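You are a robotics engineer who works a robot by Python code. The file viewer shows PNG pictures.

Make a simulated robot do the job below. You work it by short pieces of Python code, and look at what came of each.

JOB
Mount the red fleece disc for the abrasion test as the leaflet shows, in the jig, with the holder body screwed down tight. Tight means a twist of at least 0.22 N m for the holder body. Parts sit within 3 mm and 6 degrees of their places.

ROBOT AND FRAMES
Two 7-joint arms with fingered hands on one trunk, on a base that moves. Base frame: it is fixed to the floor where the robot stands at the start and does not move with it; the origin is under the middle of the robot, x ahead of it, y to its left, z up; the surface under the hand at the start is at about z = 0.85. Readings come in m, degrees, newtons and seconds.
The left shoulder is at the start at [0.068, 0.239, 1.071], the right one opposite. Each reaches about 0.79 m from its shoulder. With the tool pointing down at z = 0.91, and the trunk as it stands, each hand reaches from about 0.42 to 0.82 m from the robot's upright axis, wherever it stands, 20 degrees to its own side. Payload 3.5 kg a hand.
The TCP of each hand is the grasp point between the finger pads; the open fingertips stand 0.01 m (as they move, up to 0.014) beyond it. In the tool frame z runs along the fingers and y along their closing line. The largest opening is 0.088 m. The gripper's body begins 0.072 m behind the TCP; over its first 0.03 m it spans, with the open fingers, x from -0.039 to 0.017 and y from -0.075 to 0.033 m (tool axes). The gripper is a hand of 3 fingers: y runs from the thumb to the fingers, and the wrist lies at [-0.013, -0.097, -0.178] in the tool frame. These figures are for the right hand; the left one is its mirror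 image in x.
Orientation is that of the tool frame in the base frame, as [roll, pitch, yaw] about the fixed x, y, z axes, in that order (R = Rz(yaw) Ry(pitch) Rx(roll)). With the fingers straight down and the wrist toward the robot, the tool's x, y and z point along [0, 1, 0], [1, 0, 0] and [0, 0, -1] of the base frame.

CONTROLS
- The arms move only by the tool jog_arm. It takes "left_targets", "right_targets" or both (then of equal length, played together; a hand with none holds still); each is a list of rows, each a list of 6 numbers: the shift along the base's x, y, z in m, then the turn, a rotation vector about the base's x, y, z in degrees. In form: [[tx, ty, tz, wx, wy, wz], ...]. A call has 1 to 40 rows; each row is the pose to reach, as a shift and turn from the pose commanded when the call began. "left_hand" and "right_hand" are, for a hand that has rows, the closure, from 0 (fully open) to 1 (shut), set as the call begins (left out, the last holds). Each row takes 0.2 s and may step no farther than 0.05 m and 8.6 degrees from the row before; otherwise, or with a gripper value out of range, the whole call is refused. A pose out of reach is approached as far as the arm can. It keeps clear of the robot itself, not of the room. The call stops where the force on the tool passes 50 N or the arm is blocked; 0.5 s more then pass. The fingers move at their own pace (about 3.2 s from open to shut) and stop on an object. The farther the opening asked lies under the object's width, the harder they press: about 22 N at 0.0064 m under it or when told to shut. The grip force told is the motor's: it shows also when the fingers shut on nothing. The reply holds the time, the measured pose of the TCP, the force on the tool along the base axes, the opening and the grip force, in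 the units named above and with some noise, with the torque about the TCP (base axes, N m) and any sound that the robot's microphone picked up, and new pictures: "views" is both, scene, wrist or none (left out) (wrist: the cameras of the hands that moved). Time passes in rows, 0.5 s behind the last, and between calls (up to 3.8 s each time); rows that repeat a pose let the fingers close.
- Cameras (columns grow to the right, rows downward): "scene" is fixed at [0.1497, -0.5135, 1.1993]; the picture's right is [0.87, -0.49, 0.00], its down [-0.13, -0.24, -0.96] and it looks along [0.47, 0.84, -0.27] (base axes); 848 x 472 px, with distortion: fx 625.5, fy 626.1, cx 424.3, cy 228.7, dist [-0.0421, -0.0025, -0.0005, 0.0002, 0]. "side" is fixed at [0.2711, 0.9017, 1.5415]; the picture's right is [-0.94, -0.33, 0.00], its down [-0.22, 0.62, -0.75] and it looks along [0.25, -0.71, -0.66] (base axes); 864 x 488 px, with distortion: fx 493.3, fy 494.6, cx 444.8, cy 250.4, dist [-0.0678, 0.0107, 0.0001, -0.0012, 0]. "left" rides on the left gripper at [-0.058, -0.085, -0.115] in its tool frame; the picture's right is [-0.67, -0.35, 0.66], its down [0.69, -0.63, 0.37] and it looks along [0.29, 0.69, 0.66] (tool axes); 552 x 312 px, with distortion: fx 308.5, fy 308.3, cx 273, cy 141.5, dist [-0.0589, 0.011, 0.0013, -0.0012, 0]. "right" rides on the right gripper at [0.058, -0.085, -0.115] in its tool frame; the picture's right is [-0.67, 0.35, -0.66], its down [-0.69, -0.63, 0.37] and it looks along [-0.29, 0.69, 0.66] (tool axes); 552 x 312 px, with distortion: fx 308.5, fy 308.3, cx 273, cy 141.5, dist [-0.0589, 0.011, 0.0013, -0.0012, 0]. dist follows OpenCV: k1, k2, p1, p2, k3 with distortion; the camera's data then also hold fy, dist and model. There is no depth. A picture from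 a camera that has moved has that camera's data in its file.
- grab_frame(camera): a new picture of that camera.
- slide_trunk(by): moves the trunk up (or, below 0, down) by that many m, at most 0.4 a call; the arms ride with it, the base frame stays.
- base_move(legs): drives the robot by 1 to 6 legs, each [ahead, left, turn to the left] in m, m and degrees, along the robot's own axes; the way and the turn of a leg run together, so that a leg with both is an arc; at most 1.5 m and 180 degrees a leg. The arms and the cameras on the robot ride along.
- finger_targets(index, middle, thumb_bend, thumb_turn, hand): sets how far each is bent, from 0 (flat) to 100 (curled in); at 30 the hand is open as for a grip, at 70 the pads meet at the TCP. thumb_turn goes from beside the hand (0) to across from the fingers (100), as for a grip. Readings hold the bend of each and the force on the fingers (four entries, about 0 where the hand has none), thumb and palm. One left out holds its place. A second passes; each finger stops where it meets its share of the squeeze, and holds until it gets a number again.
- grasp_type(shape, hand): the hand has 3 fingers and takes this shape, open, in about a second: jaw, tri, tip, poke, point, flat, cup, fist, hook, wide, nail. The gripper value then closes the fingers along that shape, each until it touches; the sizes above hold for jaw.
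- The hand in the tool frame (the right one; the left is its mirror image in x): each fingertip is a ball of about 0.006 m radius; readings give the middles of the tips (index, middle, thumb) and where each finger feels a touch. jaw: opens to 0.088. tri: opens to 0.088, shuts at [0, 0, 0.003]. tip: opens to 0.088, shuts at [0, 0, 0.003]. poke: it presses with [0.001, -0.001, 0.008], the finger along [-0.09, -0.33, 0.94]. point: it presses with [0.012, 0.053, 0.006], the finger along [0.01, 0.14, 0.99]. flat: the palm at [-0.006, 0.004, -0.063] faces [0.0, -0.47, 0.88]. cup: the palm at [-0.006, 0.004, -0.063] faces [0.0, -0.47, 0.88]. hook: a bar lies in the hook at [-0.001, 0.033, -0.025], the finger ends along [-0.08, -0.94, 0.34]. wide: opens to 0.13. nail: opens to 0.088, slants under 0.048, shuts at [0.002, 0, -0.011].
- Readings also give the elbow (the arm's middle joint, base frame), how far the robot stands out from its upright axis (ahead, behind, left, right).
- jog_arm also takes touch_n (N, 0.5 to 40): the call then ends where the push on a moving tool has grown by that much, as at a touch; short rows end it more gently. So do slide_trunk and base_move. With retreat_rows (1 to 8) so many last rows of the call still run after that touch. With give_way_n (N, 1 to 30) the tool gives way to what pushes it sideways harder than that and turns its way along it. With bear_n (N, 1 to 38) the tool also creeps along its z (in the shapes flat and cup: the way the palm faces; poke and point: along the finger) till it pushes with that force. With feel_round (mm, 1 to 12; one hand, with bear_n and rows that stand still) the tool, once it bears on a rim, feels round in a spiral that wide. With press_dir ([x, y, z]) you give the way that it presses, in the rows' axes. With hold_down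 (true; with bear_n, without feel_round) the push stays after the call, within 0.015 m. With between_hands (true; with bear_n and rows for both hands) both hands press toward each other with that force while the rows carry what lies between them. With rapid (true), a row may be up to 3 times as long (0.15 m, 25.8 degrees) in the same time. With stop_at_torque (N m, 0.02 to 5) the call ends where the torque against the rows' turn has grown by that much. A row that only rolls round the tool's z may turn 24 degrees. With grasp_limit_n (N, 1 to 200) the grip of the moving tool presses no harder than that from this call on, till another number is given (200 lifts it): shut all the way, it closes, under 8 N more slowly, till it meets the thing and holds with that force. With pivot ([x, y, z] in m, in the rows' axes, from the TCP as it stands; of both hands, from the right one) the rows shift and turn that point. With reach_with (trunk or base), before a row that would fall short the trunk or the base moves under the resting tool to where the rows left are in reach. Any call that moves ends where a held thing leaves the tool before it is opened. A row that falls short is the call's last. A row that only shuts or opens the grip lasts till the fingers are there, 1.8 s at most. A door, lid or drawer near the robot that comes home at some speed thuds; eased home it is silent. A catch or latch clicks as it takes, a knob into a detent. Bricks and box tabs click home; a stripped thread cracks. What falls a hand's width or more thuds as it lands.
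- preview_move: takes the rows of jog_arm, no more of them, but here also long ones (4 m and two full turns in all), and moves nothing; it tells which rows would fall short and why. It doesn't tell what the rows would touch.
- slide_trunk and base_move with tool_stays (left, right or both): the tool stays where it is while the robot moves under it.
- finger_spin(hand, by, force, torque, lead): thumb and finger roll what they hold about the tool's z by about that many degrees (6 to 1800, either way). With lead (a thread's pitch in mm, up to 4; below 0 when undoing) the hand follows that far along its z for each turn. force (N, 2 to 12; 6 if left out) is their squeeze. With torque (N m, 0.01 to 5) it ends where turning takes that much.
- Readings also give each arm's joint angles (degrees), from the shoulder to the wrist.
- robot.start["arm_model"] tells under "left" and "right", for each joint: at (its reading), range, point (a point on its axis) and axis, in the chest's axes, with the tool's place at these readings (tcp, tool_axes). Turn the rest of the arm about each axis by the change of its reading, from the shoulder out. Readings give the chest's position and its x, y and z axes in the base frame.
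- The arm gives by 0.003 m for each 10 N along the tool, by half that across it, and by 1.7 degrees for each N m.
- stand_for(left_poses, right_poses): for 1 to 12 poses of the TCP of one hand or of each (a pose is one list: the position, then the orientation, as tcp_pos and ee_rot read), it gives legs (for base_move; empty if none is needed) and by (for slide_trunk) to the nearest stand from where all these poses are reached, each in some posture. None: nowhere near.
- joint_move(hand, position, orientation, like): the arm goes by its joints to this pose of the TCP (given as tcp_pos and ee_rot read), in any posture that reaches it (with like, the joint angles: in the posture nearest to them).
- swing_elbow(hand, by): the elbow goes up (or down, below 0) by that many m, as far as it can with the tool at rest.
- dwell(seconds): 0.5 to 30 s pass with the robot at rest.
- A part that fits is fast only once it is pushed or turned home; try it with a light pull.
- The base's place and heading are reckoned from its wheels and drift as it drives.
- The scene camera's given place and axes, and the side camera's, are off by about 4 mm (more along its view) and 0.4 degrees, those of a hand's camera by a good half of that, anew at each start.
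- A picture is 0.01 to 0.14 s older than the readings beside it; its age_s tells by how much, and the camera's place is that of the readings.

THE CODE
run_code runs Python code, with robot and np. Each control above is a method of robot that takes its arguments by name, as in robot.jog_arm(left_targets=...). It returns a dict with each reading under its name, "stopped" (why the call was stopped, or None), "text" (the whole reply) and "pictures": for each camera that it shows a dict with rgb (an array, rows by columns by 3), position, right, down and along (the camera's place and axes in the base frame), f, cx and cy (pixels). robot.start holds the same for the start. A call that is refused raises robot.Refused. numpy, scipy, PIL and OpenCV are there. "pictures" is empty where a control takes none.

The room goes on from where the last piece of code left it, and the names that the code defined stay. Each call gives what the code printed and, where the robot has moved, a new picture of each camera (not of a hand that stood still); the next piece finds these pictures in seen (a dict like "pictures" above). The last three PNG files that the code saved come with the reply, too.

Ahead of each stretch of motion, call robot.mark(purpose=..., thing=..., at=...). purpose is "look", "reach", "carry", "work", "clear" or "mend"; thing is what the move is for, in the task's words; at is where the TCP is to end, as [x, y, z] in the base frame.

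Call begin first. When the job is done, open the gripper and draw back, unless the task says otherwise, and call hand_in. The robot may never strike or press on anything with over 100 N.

Request:
begin()

```text
The code runs in /workdir/runs/start0.
time: 0.0
left_tcp_pos: [0.3089, 0.4676, 1.1457]
left_ee_rot: [-180.0, 0.0, 89.9]
left_wrist_force: [-0.3, 0.6, 0.1]
left_wrist_torque: [0.0, -0.01, -0.01]
left_width: 0.0874
left_finger_force: 0.0
left_shape: jaw
left_bend: [30.0, 30.0, 30.0, 97.0]
left_finger forces: [0.0, 0.1, 0.0, 0.1, 0.1, 0.0]
left_fingertips: [[-0.0059, 0.0494, 0.0027], [0.008, 0.0496, 0.0033], [0.0006, -0.0493, 0.0008]]
left_joint angles: [-41.0, 86.4, 103.6, 111.8, 148.6, -123.1, 59.5]
left_elbow: [0.0208, 0.5326, 1.1159]
right_tcp_pos: [0.5097, 0.0312, 1.1105]
right_ee_rot: [-179.9, 0.0, 89.9]
right_wrist_force: [0.0, 0.3, -0.7]
right_wrist_torque: [-0.03, 0.04, 0.04]
right_width: 0.0875
right_finger_force: 0.1
right_shape: jaw
right_bend: [30.0, 30.0, 30.0, 97.0]
right_finger forces: [0.0, 0.0, 0.0, 0.0, 0.0, 0.0]
right_fingertips: [[0.0045, 0.0485, 0.002], [-0.0092, 0.0503, 0.0029], [-0.0005, -0.0503, -0.0001]]
right_joint angles: [138.3, 41.6, -84.8, 93.9, -120.4, 100.8, -128.6]
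right_elbow: [0.3399, -0.2602, 1.2799]
trunk travel left (down, up): [-0.154, 0.3]
robot x, y, heading: [0.0012, -0.0012, -0.0]
stands out: [0.574, 0.233, 0.602, 0.315]
chest position: [0.0444, 0.0026, 1.0717]
chest axes: [[0.9713, -0.0004, -0.2378], [0.0, 1.0, -0.0017], [0.2378, 0.0017, 0.9713]]
at 0 s; pictures: scene, right, left, side
```

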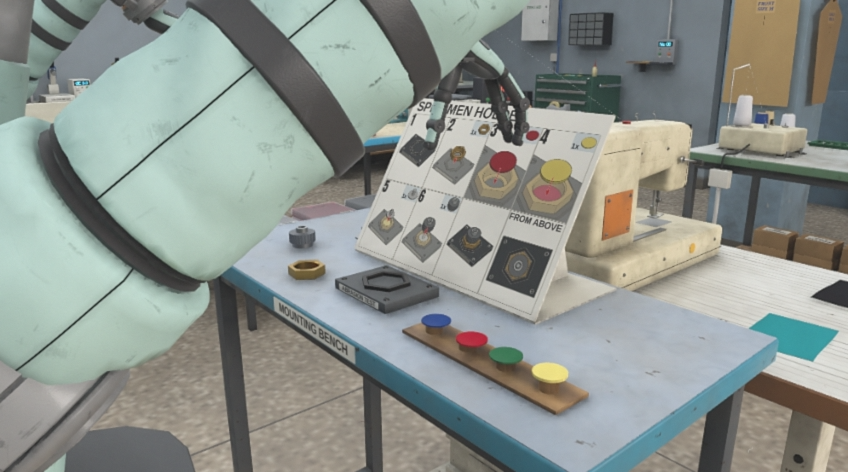

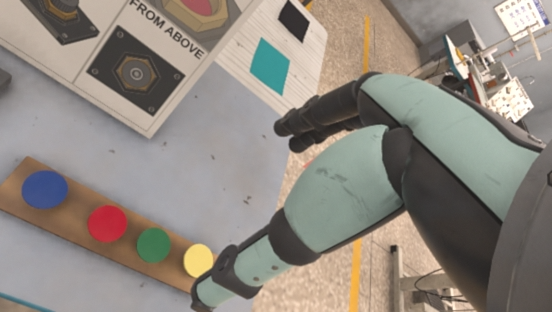

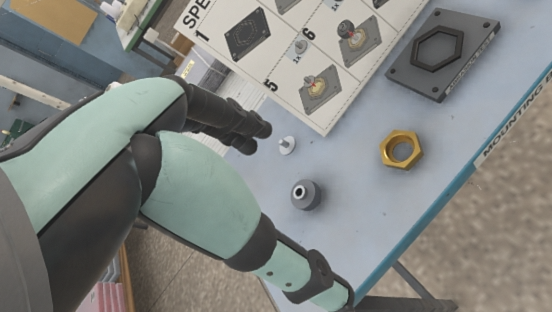

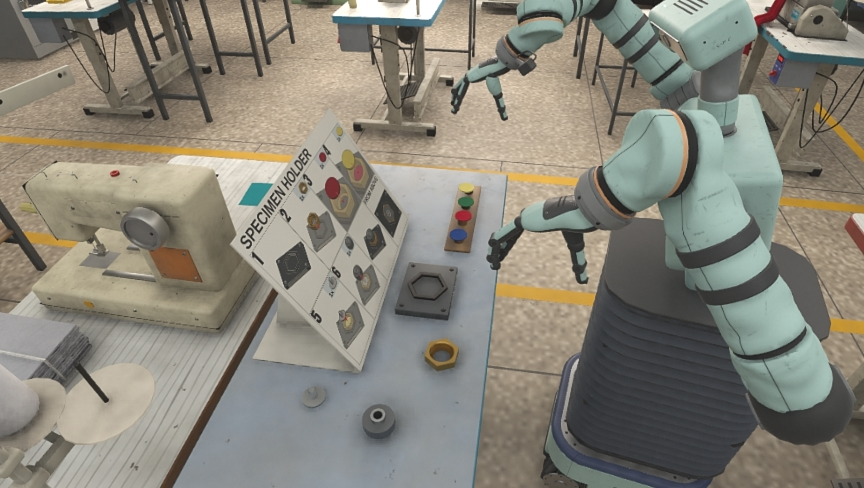

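```python
from PIL import Image
import cv2, os
print(robot.start.keys())
P=robot.start['pictures']
for k,v in P.items():
    print(k,{a:(b if a!='rgb' else b.shape) for a,b in v.items()})
def crop(p,box,s,name):
    im=Image.fromarray(np.asarray(p['rgb']).astype(np.uint8)).crop(box)
    im=im.resize((int(im.width*s),int(im.height*s)),Image.LANCZOS); im.save(name)
crop(P['scene'],(340,90,630,330),4.5,'a.png')
crop(P['side'],(220,100,520,460),3.5,'b.png')
crop(P['left'],(170,0,552,250),3.5,'c.png')
print(robot.start['arm_model'])
```

```text
dict_keys(['stopped', 'text', 'time', 'left_tcp_pos', 'left_ee_rot', 'left_wrist_force', 'left_wrist_torque', 'left_width', 'left_finger_force', 'left_shape', 'left_bend', 'left_finger forces', 'left_fingertips', 'left_joint angles', 'left_elbow', 'right_tcp_pos', 'right_ee_rot', 'right_wrist_force', 'right_wrist_torque', 'right_width', 'right_finger_force', 'right_shape', 'right_bend', 'right_finger forces', 'right_fingertips', 'right_joint angles', 'right_elbow', 'trunk travel left (down, up)', 'robot x, y, heading', 'stands out', 'chest position', 'chest axes', 'pictures', 'arm_model'])
scene {'position': array([ 0.1497, -0.5135,  1.1993]), 'right': array([ 0.874 , -0.4859,  0.    ]), 'down': array([-0.133 , -0.2392, -0.9618]), 'along': array([ 0.4674,  0.8406, -0.2736]), 'f': 625.5, 'cx': 424.3, 'cy': 228.7, 'fy': 626.1, 'dist': array([-0.0421, -0.0025, -0.0005,  0.0002,  0.    ]), 'model': 'radial', 'age_s': 0.038, 'rgb': (472, 848, 3)}
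right {'position': array([0.4243, 0.0903, 1.2269]), 'right': array([ 0.3504, -0.6687,  0.6559]), 'down': array([-0.6303, -0.6863, -0.363 ]), 'along': array([ 0.6928, -0.2862, -0.6618]), 'f': 308.5, 'cx': 273.0, 'cy': 141.5, 'fy': 308.3, 'dist': array([-0.0589,  0.011 ,  0.0013, -0.0012,  0.    ]), 'model': 'radial', 'age_s': 0.049, 'rgb': (312, 552, 3)}
left {'position': array([0.2236, 0.4121, 1.2609]), 'right': array([-0.3496, -0.6708, -0.654 ]), 'down': array([-0.6289,  0.6855, -0.3669]), 'along': array([ 0.6945,  0.283 , -0.6615]), 'f': 308.5, 'cx': 273.0, 'cy': 141.5, 'fy': 308.3, 'dist': array([-0.0589,  0.011 ,  0.0013, -0.0012,  0.    ]), 'model': 'radial', 'age_s': 0.03, 'rgb': (312, 552, 3)}
side {'position': array([0.2711, 0.9017, 1.5415]), 'right': array([-0.9433, -0.3319,  0.    ]), 'down': array([-0.2189,  0.6222, -0.7517]), 'along': array([ 0.2495, -0.709 , -0.6596]), 'f': 493.3, 'cx': 444.8, 'cy': 250.4, 'fy': 494.6, 'dist': array([-0.0678,  0.0107,  0.0001, -0.0012,  0.    ]), 'model': 'radial', 'age_s': 0.075, 'rgb': (488, 864, 3)}
{'left': {'at': [-40.99, 86.45, 103.59, 111.8, 148.62, -123.06, 59.45], 'range': [[-66.0, 170.0], [-23.0, 147.0], [-147.0, 147.0], [2.0, 144.0], [-164.0, 164.0], [-164.0, 164.0], [-172.0, 172.0]], 'point': [[0.0367, 0.1712, 0.001], [0.0236, 0.2371, 0.0057], [0.0026, 0.3249, 0.0077], [-0.0344, 0.5322, 0.0385], [0.007, 0.5328, 0.125], [0.099, 0.4769, 0.2869], [0.1417, 0.477, 0.2522]], 'axis': [[0.0012, -0.9548, -0.2971], [0.7565, 0.1952, -0.6242], [0.2327, -0.9723, -0.022], [0.8789, 0.22, -0.4232], [-0.4729, 0.2876, -0.8328], [-0.8586, -0.4391, -0.2646], [-0.776, -0.0019, 0.6308]], 'slides': [False, False, False, False, False, False, False], 'tcp': [0.2357, 0.4647, 0.1374], 'tool_axes': [[0.0002, 1.0, 0.0033], [0.9708, -0.001, 0.2401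], [0.2401, 0.0031, -0.9707]]}, 'right': {'at': [138.27, 41.63, -84.82, 93.87, -120.4, 100.81, -128.61], 'range': [[-66.0, 170.0], [-23.0, 147.0], [-147.0, 147.0], [2.0, 144.0], [-164.0, 164.0], [-164.0, 164.0], [-172.0, 172.0]], 'point': [[0.0369, -0.1749, 0.0004], [0.05, -0.232, 0.0335], [0.1046, -0.2497, 0.1033], [0.2379, -0.2627, 0.2687], [0.2708, -0.1763, 0.2941], [0.3029, 0.0153, 0.3006], [0.3455, 0.0154, 0.2658]], 'axis': [[-0.0004, -0.9558, 0.2939], [0.7481, -0.1953, -0.6342], [0.6039, -0.1955, 0.7727], [-0.7699, 0.1078, 0.629], [0.1651, 0.9857, 0.0331], [-0.0405, 0.5424, -0.8392], [0.7751, 0.0025, -0.6319]], 'slides': [False, False, False, False, False, False, False], 'tcp': [0.4394, 0.0285, 0.1511], 'tool_axes': [[-0.0011, 1.0, 0.0025], [0.9711, 0.0005, 0.2387], [0.2387, 0.0027, -0.9711]]}}
at 0 s; pictures: a.png, b.png, c.png
```

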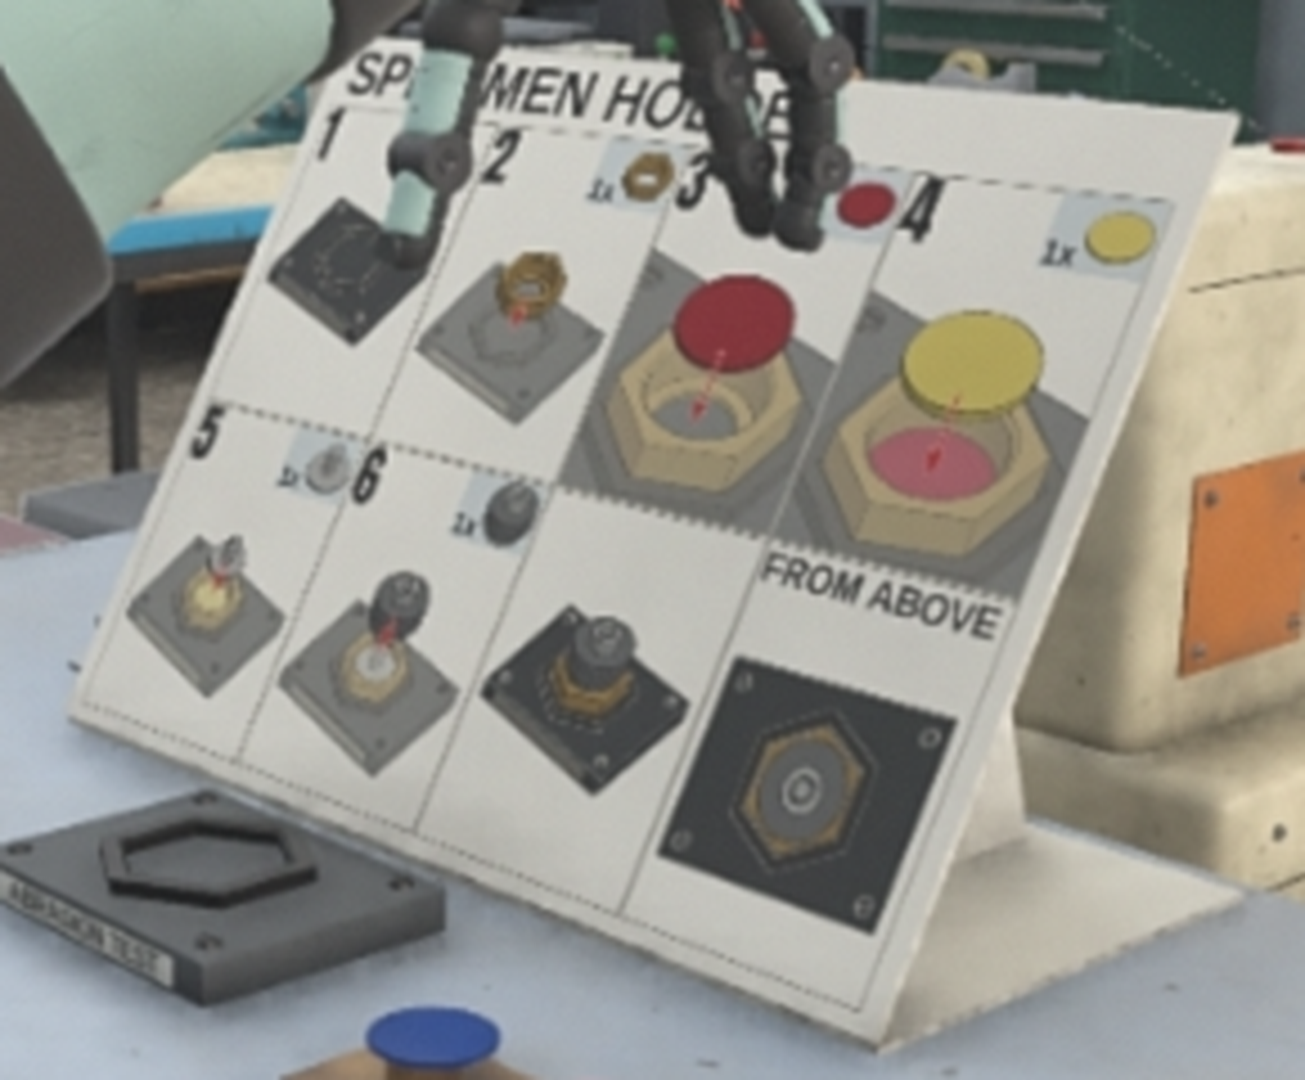

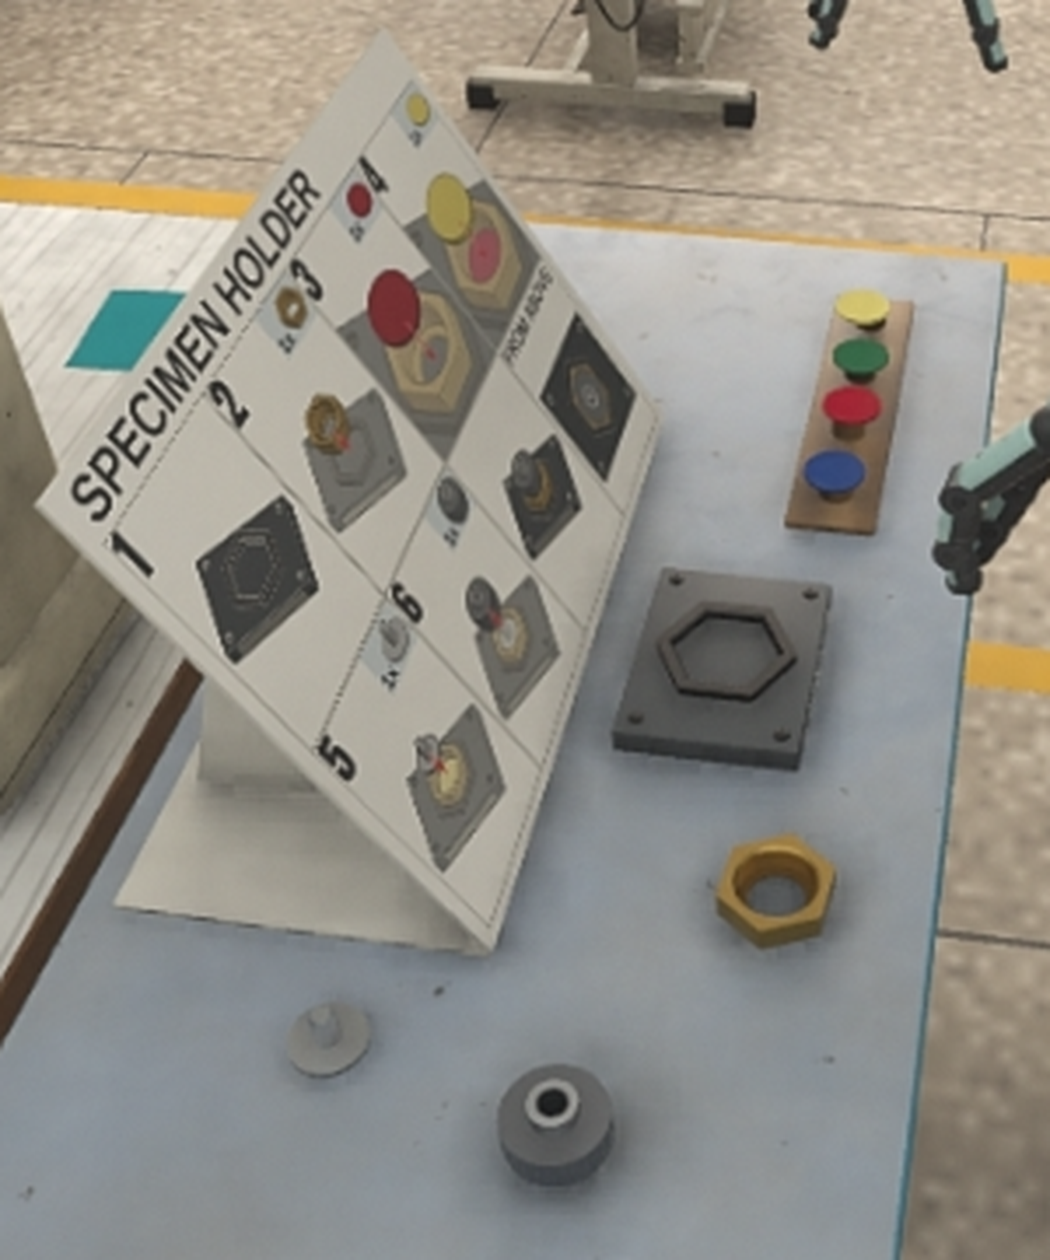

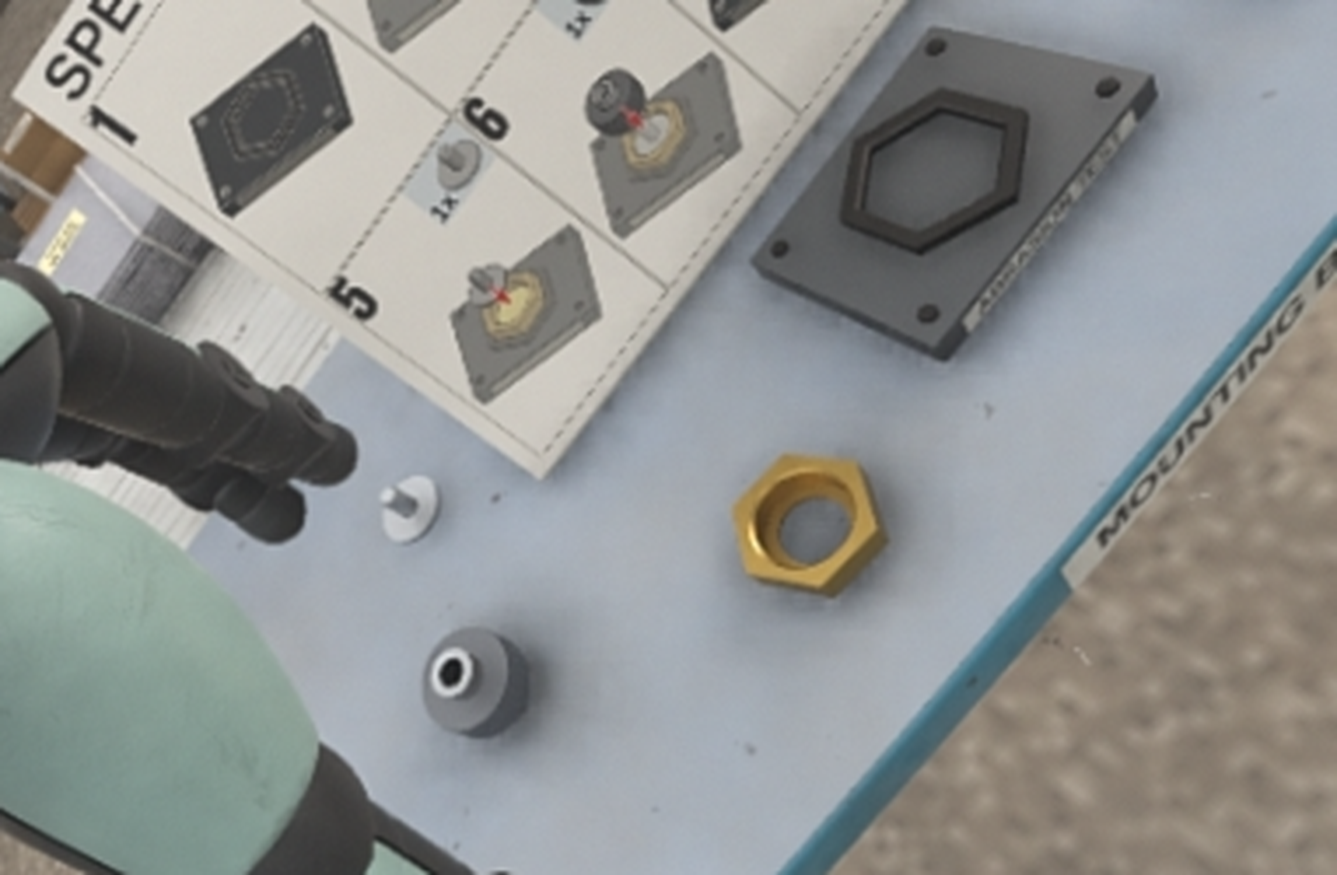

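```python
def grab(cam,n=6):
    fr=[]
    for i in range(n):
        r=robot.grab_frame(camera=cam)
        p=r['pictures'][cam]
        fr.append(p)
    q=dict(fr[-1]); q['rgb']=np.mean([f['rgb'].astype(np.float32) for f in fr],0)
    for k in ('position','right','down','along'):
        q[k]=np.mean([f[k] for f in fr],0)
    return q
S0={c:grab(c,10) for c in ('scene','side','left','right')}
def crop(p,box,s,name,pts=None,grid=0):
    a=np.clip(np.asarray(p['rgb']),0,255).astype(np.uint8)
    x0,y0,x1,y1=box
    M=np.array([[s,0,-(x0)*s],[0,s,-(y0)*s]],float)
    im=cv2.warpAffine(a,M,(int((x1-x0)*s),int((y1-y0)*s)),flags=cv2.INTER_CUBIC)
    if grid:
        for x in range((x0//grid+1)*grid,x1,grid):
            cv2.line(im,(int((x-x0)*s),0),(int((x-x0)*s),12),(255,255,0),1); cv2.putText(im,str(x),(int((x-x0)*s)+2,24),0,0.4,(255,255,0),1)
        for y in range((y0//grid+1)*grid,y1,grid):
            cv2.line(im,(0,int((y-y0)*s)),(12,int((y-y0)*s)),(255,255,0),1); cv2.putText(im,str(y),(14,int((y-y0)*s)+4),0,0.4,(255,255,0),1)
    if pts is not None:
        for u in pts:
            cv2.circle(im,(int(round((u[0]-x0)*s)),int(round((u[1]-y0)*s))),1,(0,255,0),-1)
    if name: Image.fromarray(im).save(name)
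    return im
for c in S0: print(c,S0[c]['position'],S0[c]['along'])
crop(S0['scene'],(275,215,445,320),8,'a.png',grid=10)
crop(S0['side'],(385,255,475,380),10,'b.png',grid=10)
crop(S0['left'],(370,0,510,180),7,'c.png',grid=10)
```

```text
scene [ 0.1497 -0.5135  1.1993] [ 0.4674  0.8406 -0.2736]
side [0.2711 0.9017 1.5415] [ 0.2495 -0.709  -0.6596]
left [0.2236 0.4121 1.2609] [ 0.6945  0.283  -0.6615]
right [0.4243 0.0903 1.2269] [ 0.6928 -0.2862 -0.6618]
at 0 s; pictures: a.png, b.png, c.png
```

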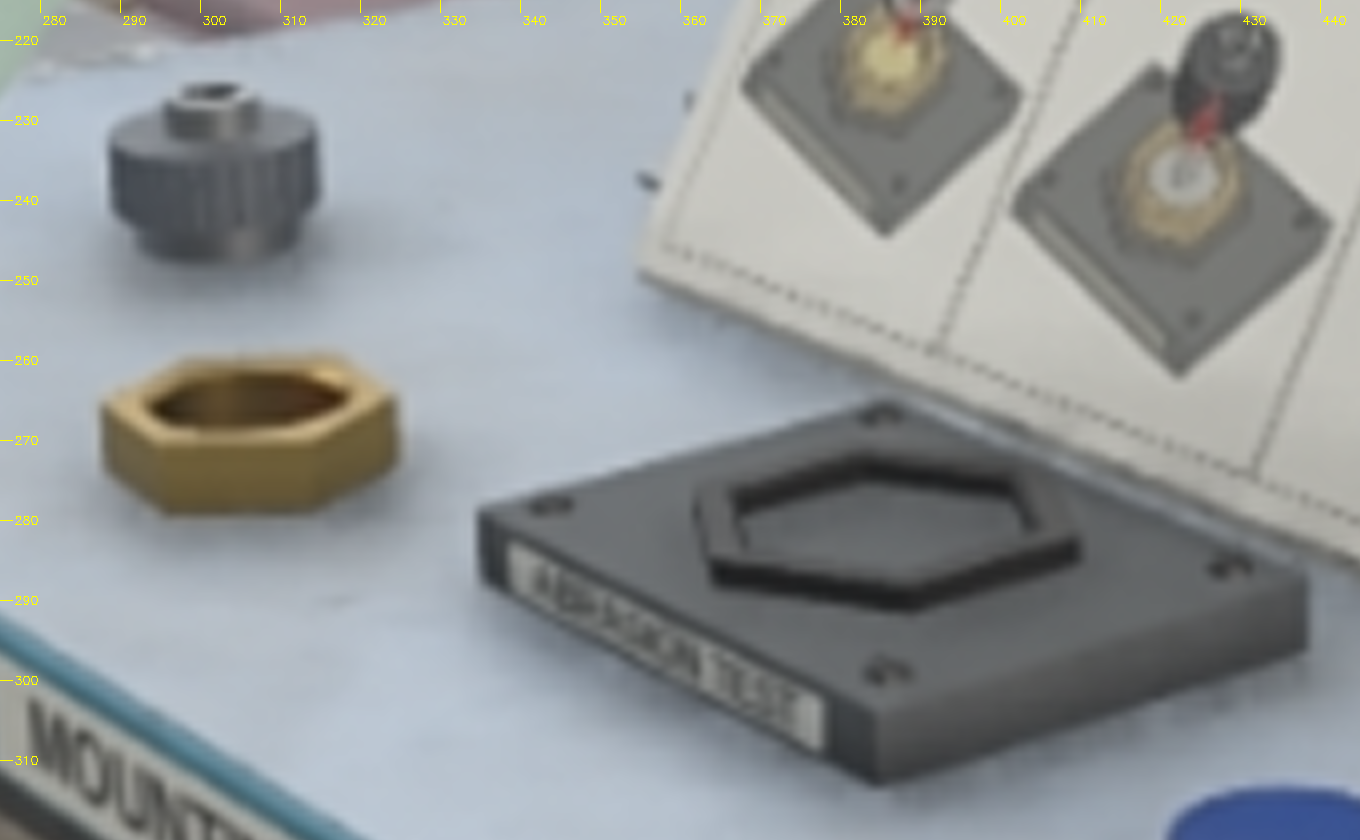

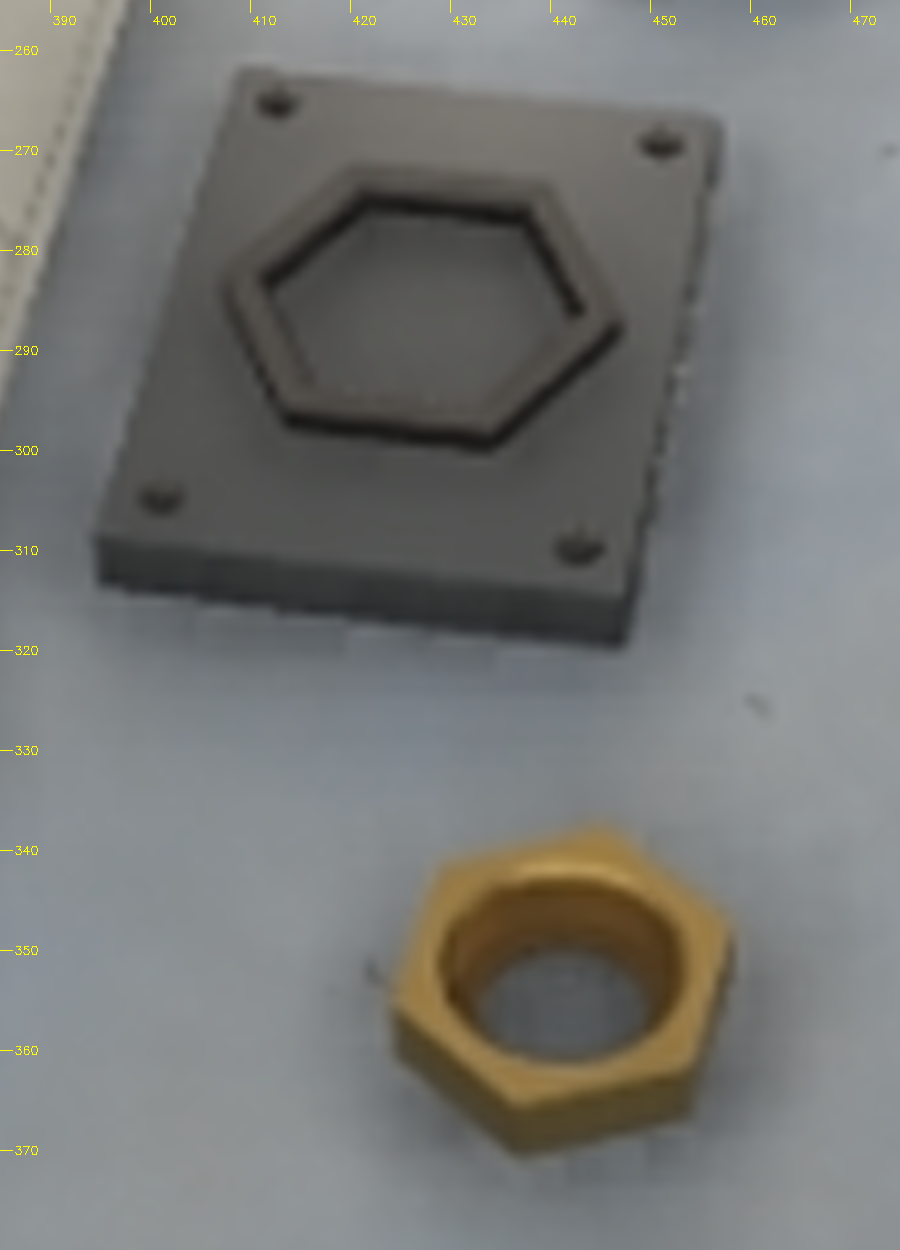

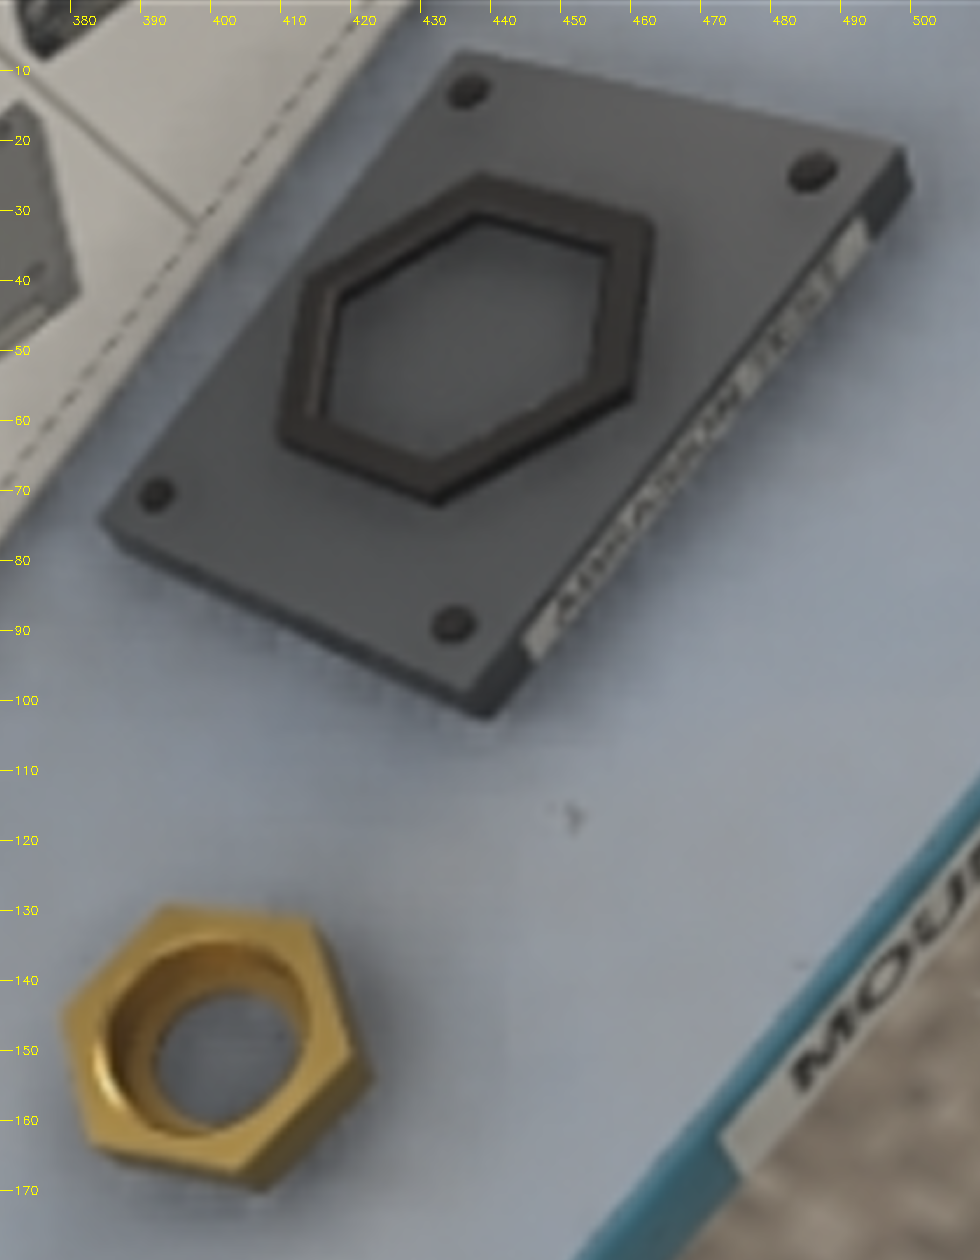

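```python
crop(S0['scene'],(395,300,595,420),7,'a.png',grid=10)
a=crop(S0['side'],(435,175,495,260),10,None,grid=10)
b=crop(S0['side'],(295,365,405,450),10,None,grid=10)
Image.fromarray(np.hstack([a,b])).save('b.png')
a=crop(S0['right'],(0,150,230,300),5,None,grid=10)
b=crop(S0['left'],(265,125,335,219),8,None,grid=10)[:750]
Image.fromarray(np.hstack([a,b])).save('c.png')
```

```text
at 0 s; pictures: a.png, b.png, c.png
```

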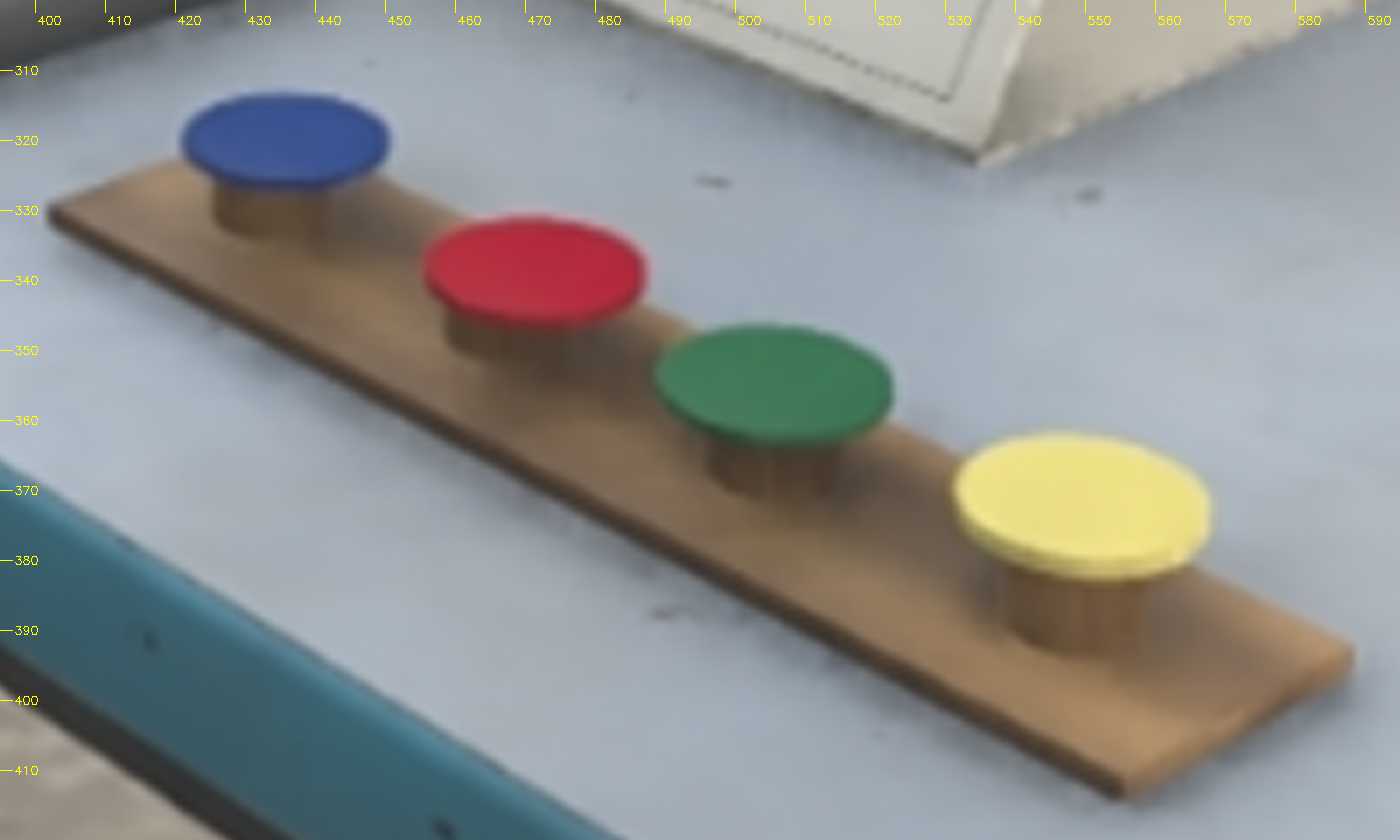

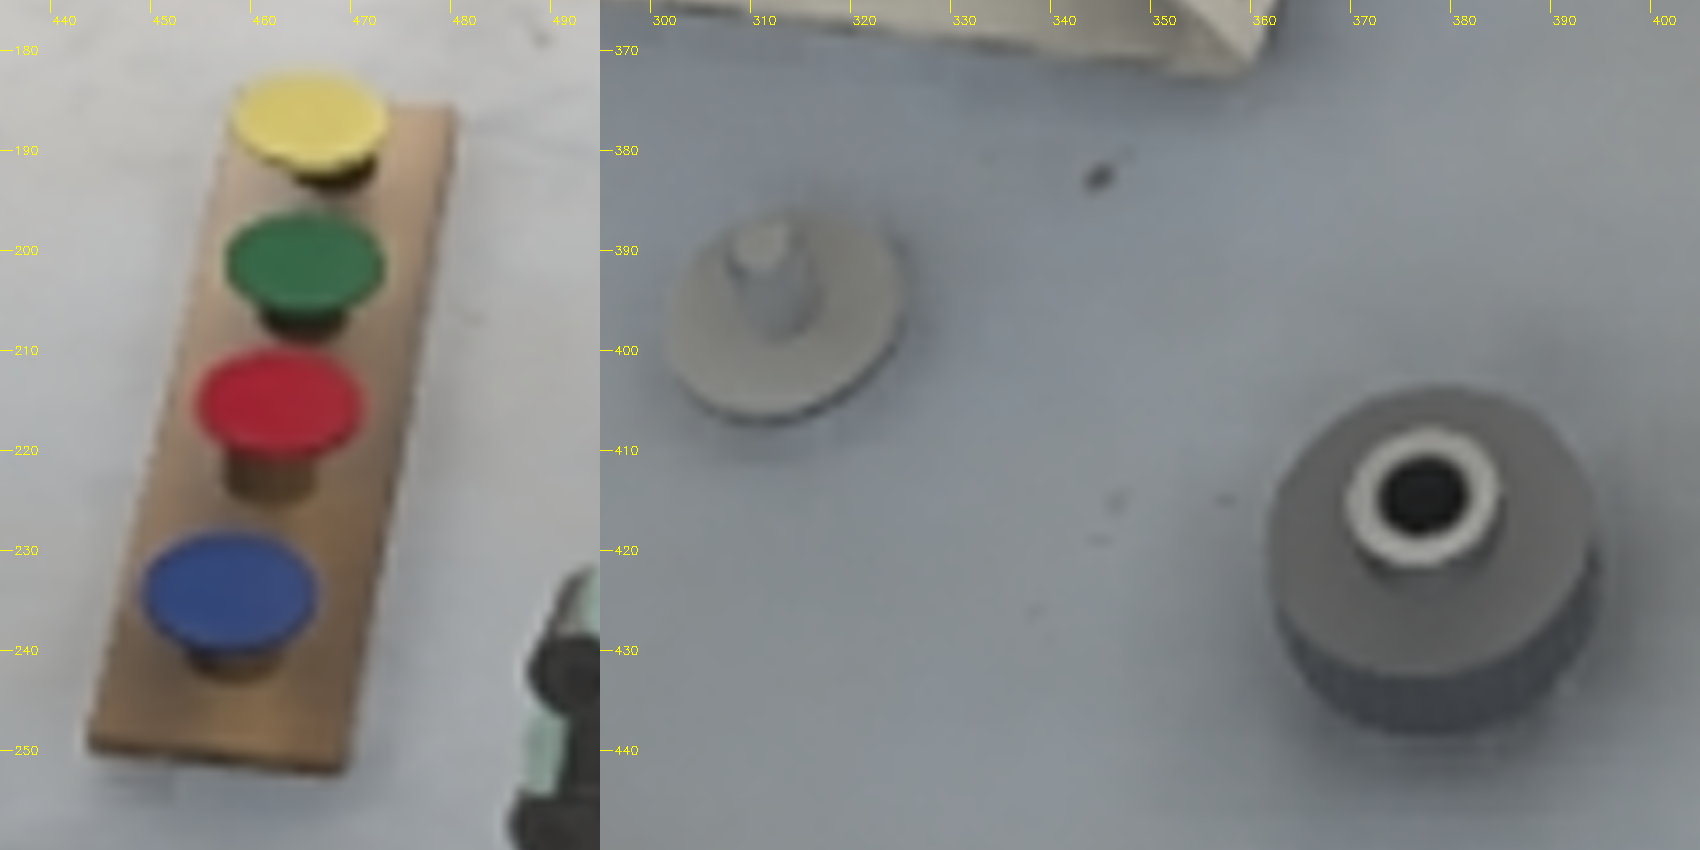

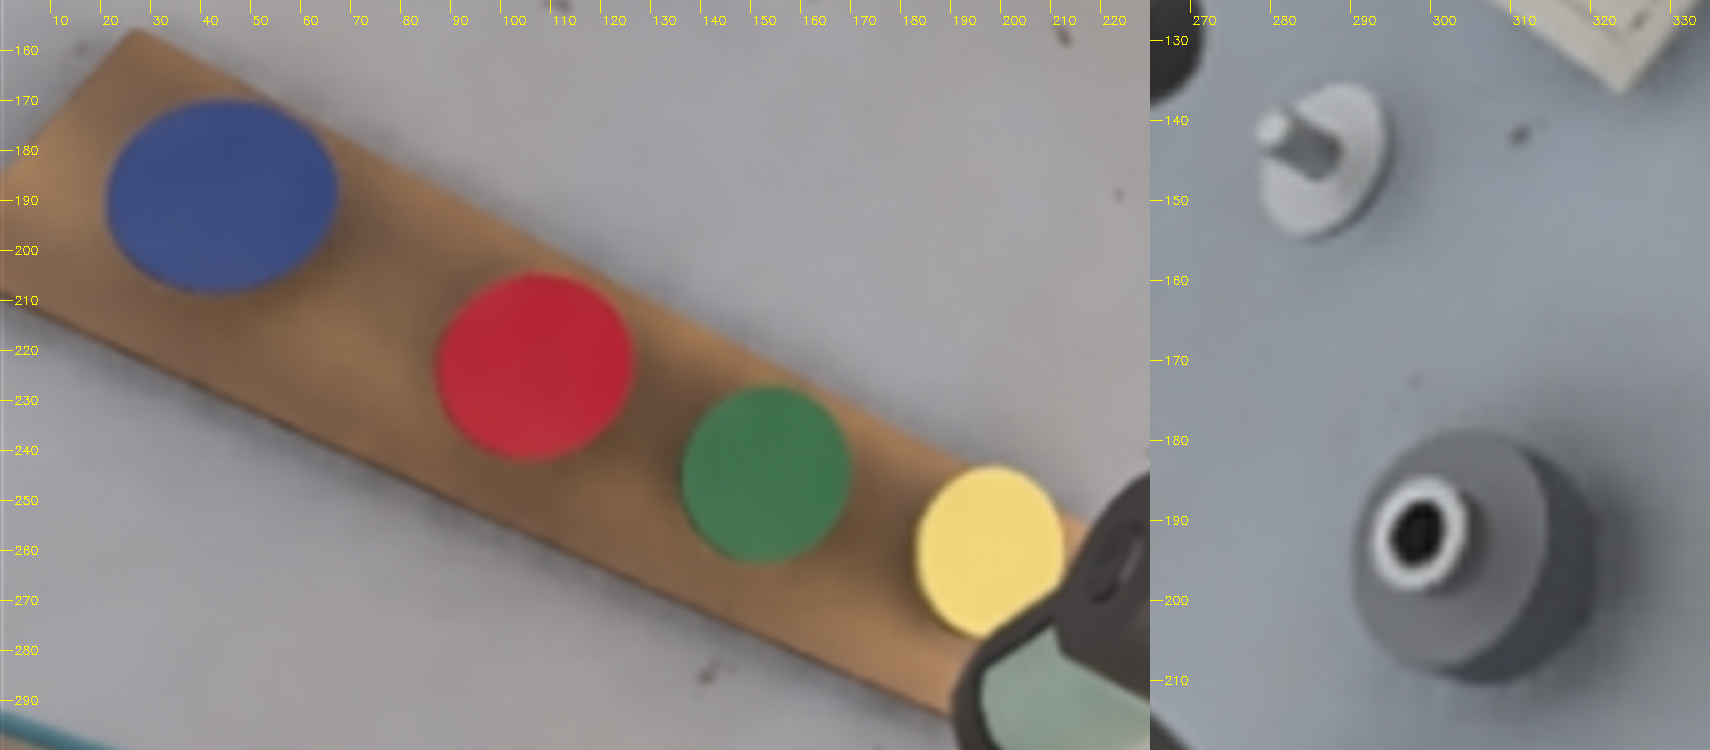

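```python
from scipy.spatial.transform import Rotation as Rot
from scipy.optimize import least_squares
np.set_printoptions(precision=4,suppress=True,linewidth=160)
def camR(p):
    R=np.array([p['right'],p['down'],p['along']],float)
    u,_,vt=np.linalg.svd(R); return u@vt
def K(p): return np.array([[p['f'],0,p['cx']],[0,p['fy'],p['cy']],[0,0,1.]])
def proj(p,X):
    X=np.atleast_2d(np.asarray(X,float)); Y=(X-p['position'])@camR(p).T
    x=Y[:,0]/Y[:,2]; y=Y[:,1]/Y[:,2]; k1,k2,p1,p2,k3=p['dist']; r2=x*x+y*y
    f=1+k1*r2+k2*r2**2+k3*r2**3
    return np.c_[p['f']*(x*f+2*p1*x*y+p2*(r2+2*x*x))+p['cx'], p['fy']*(y*f+p1*(r2+2*y*y)+2*p2*x*y)+p['cy']]
def ray(p,u):
    n=cv2.undistortPoints(np.array(u,float).reshape(-1,1,2),K(p),np.array(p['dist'],float)).reshape(-1,2)
    d=np.c_[n,np.ones(len(n))]@camR(p); return d/np.linalg.norm(d,axis=1)[:,None]
def onz(p,u,z):
    d=ray(p,u); return p['position']+d*((z-p['position'][2])/d[:,2])[:,None]
def adj(p,d):
    q=dict(p); q['position']=p['position']+d[:3]; R=Rot.from_rotvec(d[3:]).as_matrix()
    for k in ('right','down','along'): q[k]=R@p[k]
    return q
def tri(obs):
    A=np.zeros((3,3)); b=np.zeros(3)
    for p,u in obs:
        d=ray(p,u)[0]; M=np.eye(3)-np.outer(d,d); A+=M; b+=M@p['position']
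    return np.linalg.solve(A,b)
O={}
def add(cam,o,s,d,dx=0):
    for k,v in d.items(): O.setdefault(k,{})[cam]=(o[0]+(v[0]-dx)/s,o[1]+v[1]/s)
add('scene',(275,215),8,dict(bLp=(881,413),bRp=(549,504),bRm=(888,670),bLm=(1230,566),cRp=(480,511),cRm=(878,711),cLm=(1308,573),cLp=(880,399),dRp=(481,580),
   hRp=(697,492),hR=(712,563),hRm=(912,590),hLm=(1080,537),hL=(1035,463),hLp=(853,441),
   n4=(103,403),n3=(165,444),n2=(316,442),n1=(398,397),n6=(335,353),n5=(188,358),n4b=(104,468),body=(212,93),leafp=(638,273),sp1=(648,181),sp2=(338,600)))
add('side',(385,255),10,dict(bLm=(277,102),bRm=(660,143),bLp=(161,496),bRp=(579,547),cLm=(240,66),cRm=(724,118),cRp=(630,594),cLp=(94,533),dRp=(626,649),
   hLm=(350,162),hRm=(548,183),hR=(623,316),hRp=(492,434),hLp=(288,411),hL=(220,277),
   n1=(440,865),n2=(608,822),n3=(736,922),n4=(697,1065),n5=(520,1108),n6=(392,1003),n4b=(692,1114),sp2=(758,705)))
add('left',(370,0),7,dict(bLm=(467,91),bRm=(812,171),bLp=(156,494),bRp=(452,624),cLm=(459,49),cRm=(903,149),cRp=(470,696),cLp=(97,520),dRp=(490,719),
   hLm=(478,171),hRm=(652,218),hR=(628,385),hRp=(430,492),hLp=(274,432),hL=(305,275),
   n1=(165,903),n2=(312,919),n3=(353,1053),n4=(233,1173),n5=(90,1143),n6=(60,1015),n4b=(264,1193),sp2=(574,818)))
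add('scene',(395,300),7,dict(blue=(286,138),red=(535,268),green=(775,381),yel=(1083,498),sp3=(667,612),leafm=(980,163),sp4=(1087,195),sp5=(713,181),rk1=(50,205),rk2=(1125,780)))
add('side',(435,175),10,dict(yel=(310,118),green=(305,262),red=(280,402),blue=(230,591),rk1=(347,765),rk2=(456,106),rk3=(88,738)))
add('side',(295,365),10,dict(body=(1423,496),ins=(760,245),sp1=(1099,177),leafp=(1245,75)),dx=600)
add('right',(0,150),5,dict(blue=(222,196),red=(534,367),green=(767,474),yel=(990,551),sp3=(708,676),rk3=(135,28),sp4=(1063,36),sp5=(556,3)))
add('left',(265,125),8,dict(body=(1418,533),ins=(1272,130),sp1=(1520,135),leafp=(1620,95)),dx=1150)
O['leafm']['right']=(149.5,138.5)
names=[k for k in O if len(O[k])>=2]; cams=['scene','side','left','right']
X0=np.array([tri([(S0[c],u) for c,u in O[k].items()]) for k in names])
sg={'scene':[.003]*3+[np.radians(.3)]*3,'side':[.003]*3+[np.radians(.3)]*3,'left':[.0018]*3+[np.radians(.2)]*3,'right':[.0018]*3+[np.radians(.2)]*3}
def res(x):
    C={c:adj(S0[c],x[6*i:6*i+6]) for i,c in enumerate(cams)}; X=x[24:].reshape(-1,3); r=[]
    for k,Xk in zip(names,X):
        for c,u in O[k].items(): r+=list((proj(C[c],Xk)[0]-u)/0.4)
    for i,c in enumerate(cams): r+=list(x[6*i:6*i+6]/sg[c])
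    t=[X[names.index(k),2] for k in ('sp1','sp2','sp3','sp4','sp5','dRp','n4b')]
    r+=list((np.array(t)-np.mean(t))/0.0003)
    return np.array(r)
sol=least_squares(res,np.r_[np.zeros(24),X0.ravel()],loss='soft_l1',x_scale=0.001)
D={c:sol.x[6*i:6*i+6] for i,c in enumerate(cams)}
C0={c:adj(S0[c],D[c]) for c in cams}
for c in cams: print(c,D[c][:3],np.degrees(D[c][3:]))
XX=dict(zip(names,sol.x[24:].reshape(-1,3)))
for k in names: print(k,XX[k],{c:np.round(proj(C0[c],XX[k])[0]-u,1).tolist() for c,u in O[k].items()})
```

```text
scene [-0.0012  0.0023  0.0048] [-0.1283  0.1253 -0.1151]
side [0.0004 0.0016 0.0001] [-0.0888 -0.1052  0.0976]
left [ 0.0001 -0.0002 -0.001 ] [-0.0178  0.06    0.1168]
right [ 0.0001 -0.0012 -0.0001] [-0.0986  0.0483  0.0424]
bLp [0.555  0.3466 0.868 ] {'scene': [-0.2, 0.2], 'side': [-0.1, -0.1], 'left': [-0.1, -0.1]}
bRp [0.4782 0.3321 0.8678] {'scene': [0.1, -0.0], 'side': [-0.1, -0.2], 'left': [0.1, 0.3]}
bRm [0.4987 0.2259 0.8678] {'scene': [0.1, 0.0], 'side': [0.2, -0.1], 'left': [-0.1, 0.1]}
bLm [0.5755 0.2404 0.8677] {'scene': [-0.1, 0.0], 'side': [-0.1, -0.0], 'left': [0.0, -0.0]}
cRp [0.466  0.3394 0.866 ] {'scene': [-0.5, 0.1], 'side': [-0.2, 0.3], 'left': [-0.0, -0.8]}
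cRm [0.4901 0.2138 0.866 ] {'scene': [-0.4, 0.2], 'side': [-0.2, 0.1], 'left': [-0.1, -0.4]}
cLm [0.5872 0.2324 0.8667] {'scene': [-0.2, 0.1], 'side': [-0.2, 0.1], 'left': [0.0, -0.2]}
cLp [0.5621 0.3586 0.8669] {'scene': [0.7, -0.3], 'side': [0.5, 0.3], 'left': [0.0, 0.1]}
dRp [0.4665 0.3391 0.852 ] {'scene': [0.1, 0.0], 'side': [0.0, -0.3], 'left': [-0.0, 0.3]}
hRp [0.5017 0.315  0.8718] {'scene': [0.1, -0.2], 'side': [-0.1, -0.0], 'left': [0.2, 0.2]}
hR [0.4885 0.2783 0.8721] {'scene': [0.1, -0.1], 'side': [-0.0, 0.0], 'left': [0.1, 0.1]}
hRm [0.5142 0.2485 0.8718] {'scene': [-0.1, 0.1], 'side': [0.1, 0.1], 'left': [-0.2, -0.2]}
hLm [0.5529 0.2563 0.8725] {'scene': [0.1, -0.1], 'side': [0.1, 0.0], 'left': [0.0, 0.1]}
hL [0.5639 0.294  0.8731] {'scene': [0.6, -0.1], 'side': [0.5, -0.3], 'left': [-0.1, 1.2]}
hLp [0.5389 0.3233 0.8732] {'scene': [0.4, -0.4], 'side': [-0.0, -0.0], 'left': [0.3, 0.5]}
n4 [0.4217 0.4339 0.8668] {'scene': [-0.2, -0.2], 'side': [-0.4, 0.2], 'left': [0.3, -0.2]}
n3 [0.4247 0.4032 0.8667] {'scene': [-0.3, 0.1], 'side': [-0.2, -0.0], 'left': [-0.0, -0.1]}
n2 [0.4519 0.3904 0.8665] {'scene': [-0.1, 0.0], 'side': [0.1, 0.3], 'left': [-0.1, -0.4]}
n1 [0.4762 0.4081 0.8664] {'scene': [0.2, -0.0], 'side': [0.1, -0.1], 'left': [-0.0, 0.1]}
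n6 [0.4732 0.4385 0.867 ] {'scene': [-0.1, 0.1], 'side': [0.1, -0.0], 'left': [-0.2, -0.1]}
n5 [0.446  0.4511 0.867 ] {'scene': [0.1, -0.0], 'side': [-0.0, -0.1], 'left': [0.0, 0.2]}
n4b [0.4217 0.4334 0.8522] {'scene': [0.3, 0.3], 'side': [0.1, 0.3], 'left': [0.0, 0.0]}
body [0.4936 0.5753 0.8869] {'scene': [-0.0, -0.0], 'side': [-0.0, 0.0], 'left': [0.0, -0.0]}
leafp [0.5664 0.4982 0.8534] {'scene': [-0.2, -0.1], 'side': [-0.3, 0.0], 'left': [0.3, -0.1]}
sp1 [0.58   0.523  0.8521] {'scene': [0.1, 7.4], 'side': [0.1, -0.0], 'left': [-0.3, 0.1]}
sp2 [0.4391 0.3438 0.8519] {'scene': [-0.0, -0.2], 'side': [0.3, -0.2], 'left': [-0.1, -0.0]}
blue [0.5187 0.122  0.8724] {'scene': [-0.1, 0.1], 'side': [0.0, -0.1], 'right': [0.0, -0.1]}
red [0.5289 0.0553 0.8723] {'scene': [-0.2, 0.0], 'side': [0.1, 0.1], 'right': [0.2, -0.1]}
green [0.5402 0.0015 0.8725] {'scene': [0.1, -0.0], 'side': [0.0, -0.1], 'right': [-0.1, 0.0]}
yel [ 0.557  -0.0542  0.8734] {'scene': [-0.1, 0.1], 'side': [-0.1, -0.0], 'right': [0.1, -0.0]}
sp3 [ 0.5049 -0.0196  0.8518] {'scene': [0.0, -0.5], 'right': [0.1, 0.2]}
leafm [0.6502 0.0847 0.8527] {'scene': [-0.0, 0.0], 'right': [0.0, -0.0]}
sp4 [0.6483 0.0502 0.8523] {'scene': [0.5, 5.8], 'right': [-44.3, -0.1]}
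sp5 [0.6032 0.1064 0.8519] {'scene': [-0.2, -0.6], 'right': [0.2, 0.1]}
rk1 [0.4841 0.1491 0.8558] {'scene': [-0.2, 0.1], 'side': [-0.2, -0.2]}
rk2 [ 0.5311 -0.0963  0.8555] {'scene': [0.1, -0.1], 'side': [0.1, 0.2]}
rk3 [0.5381 0.1594 0.8557] {'side': [-0.1, -0.0], 'right': [-0.0, 0.0]}
ins [0.6146 0.5646 0.8738] {'side': [0.0, 0.1], 'left': [-0.0, -0.1]}
at 0 s; pictures: none, as the robot has not moved
```

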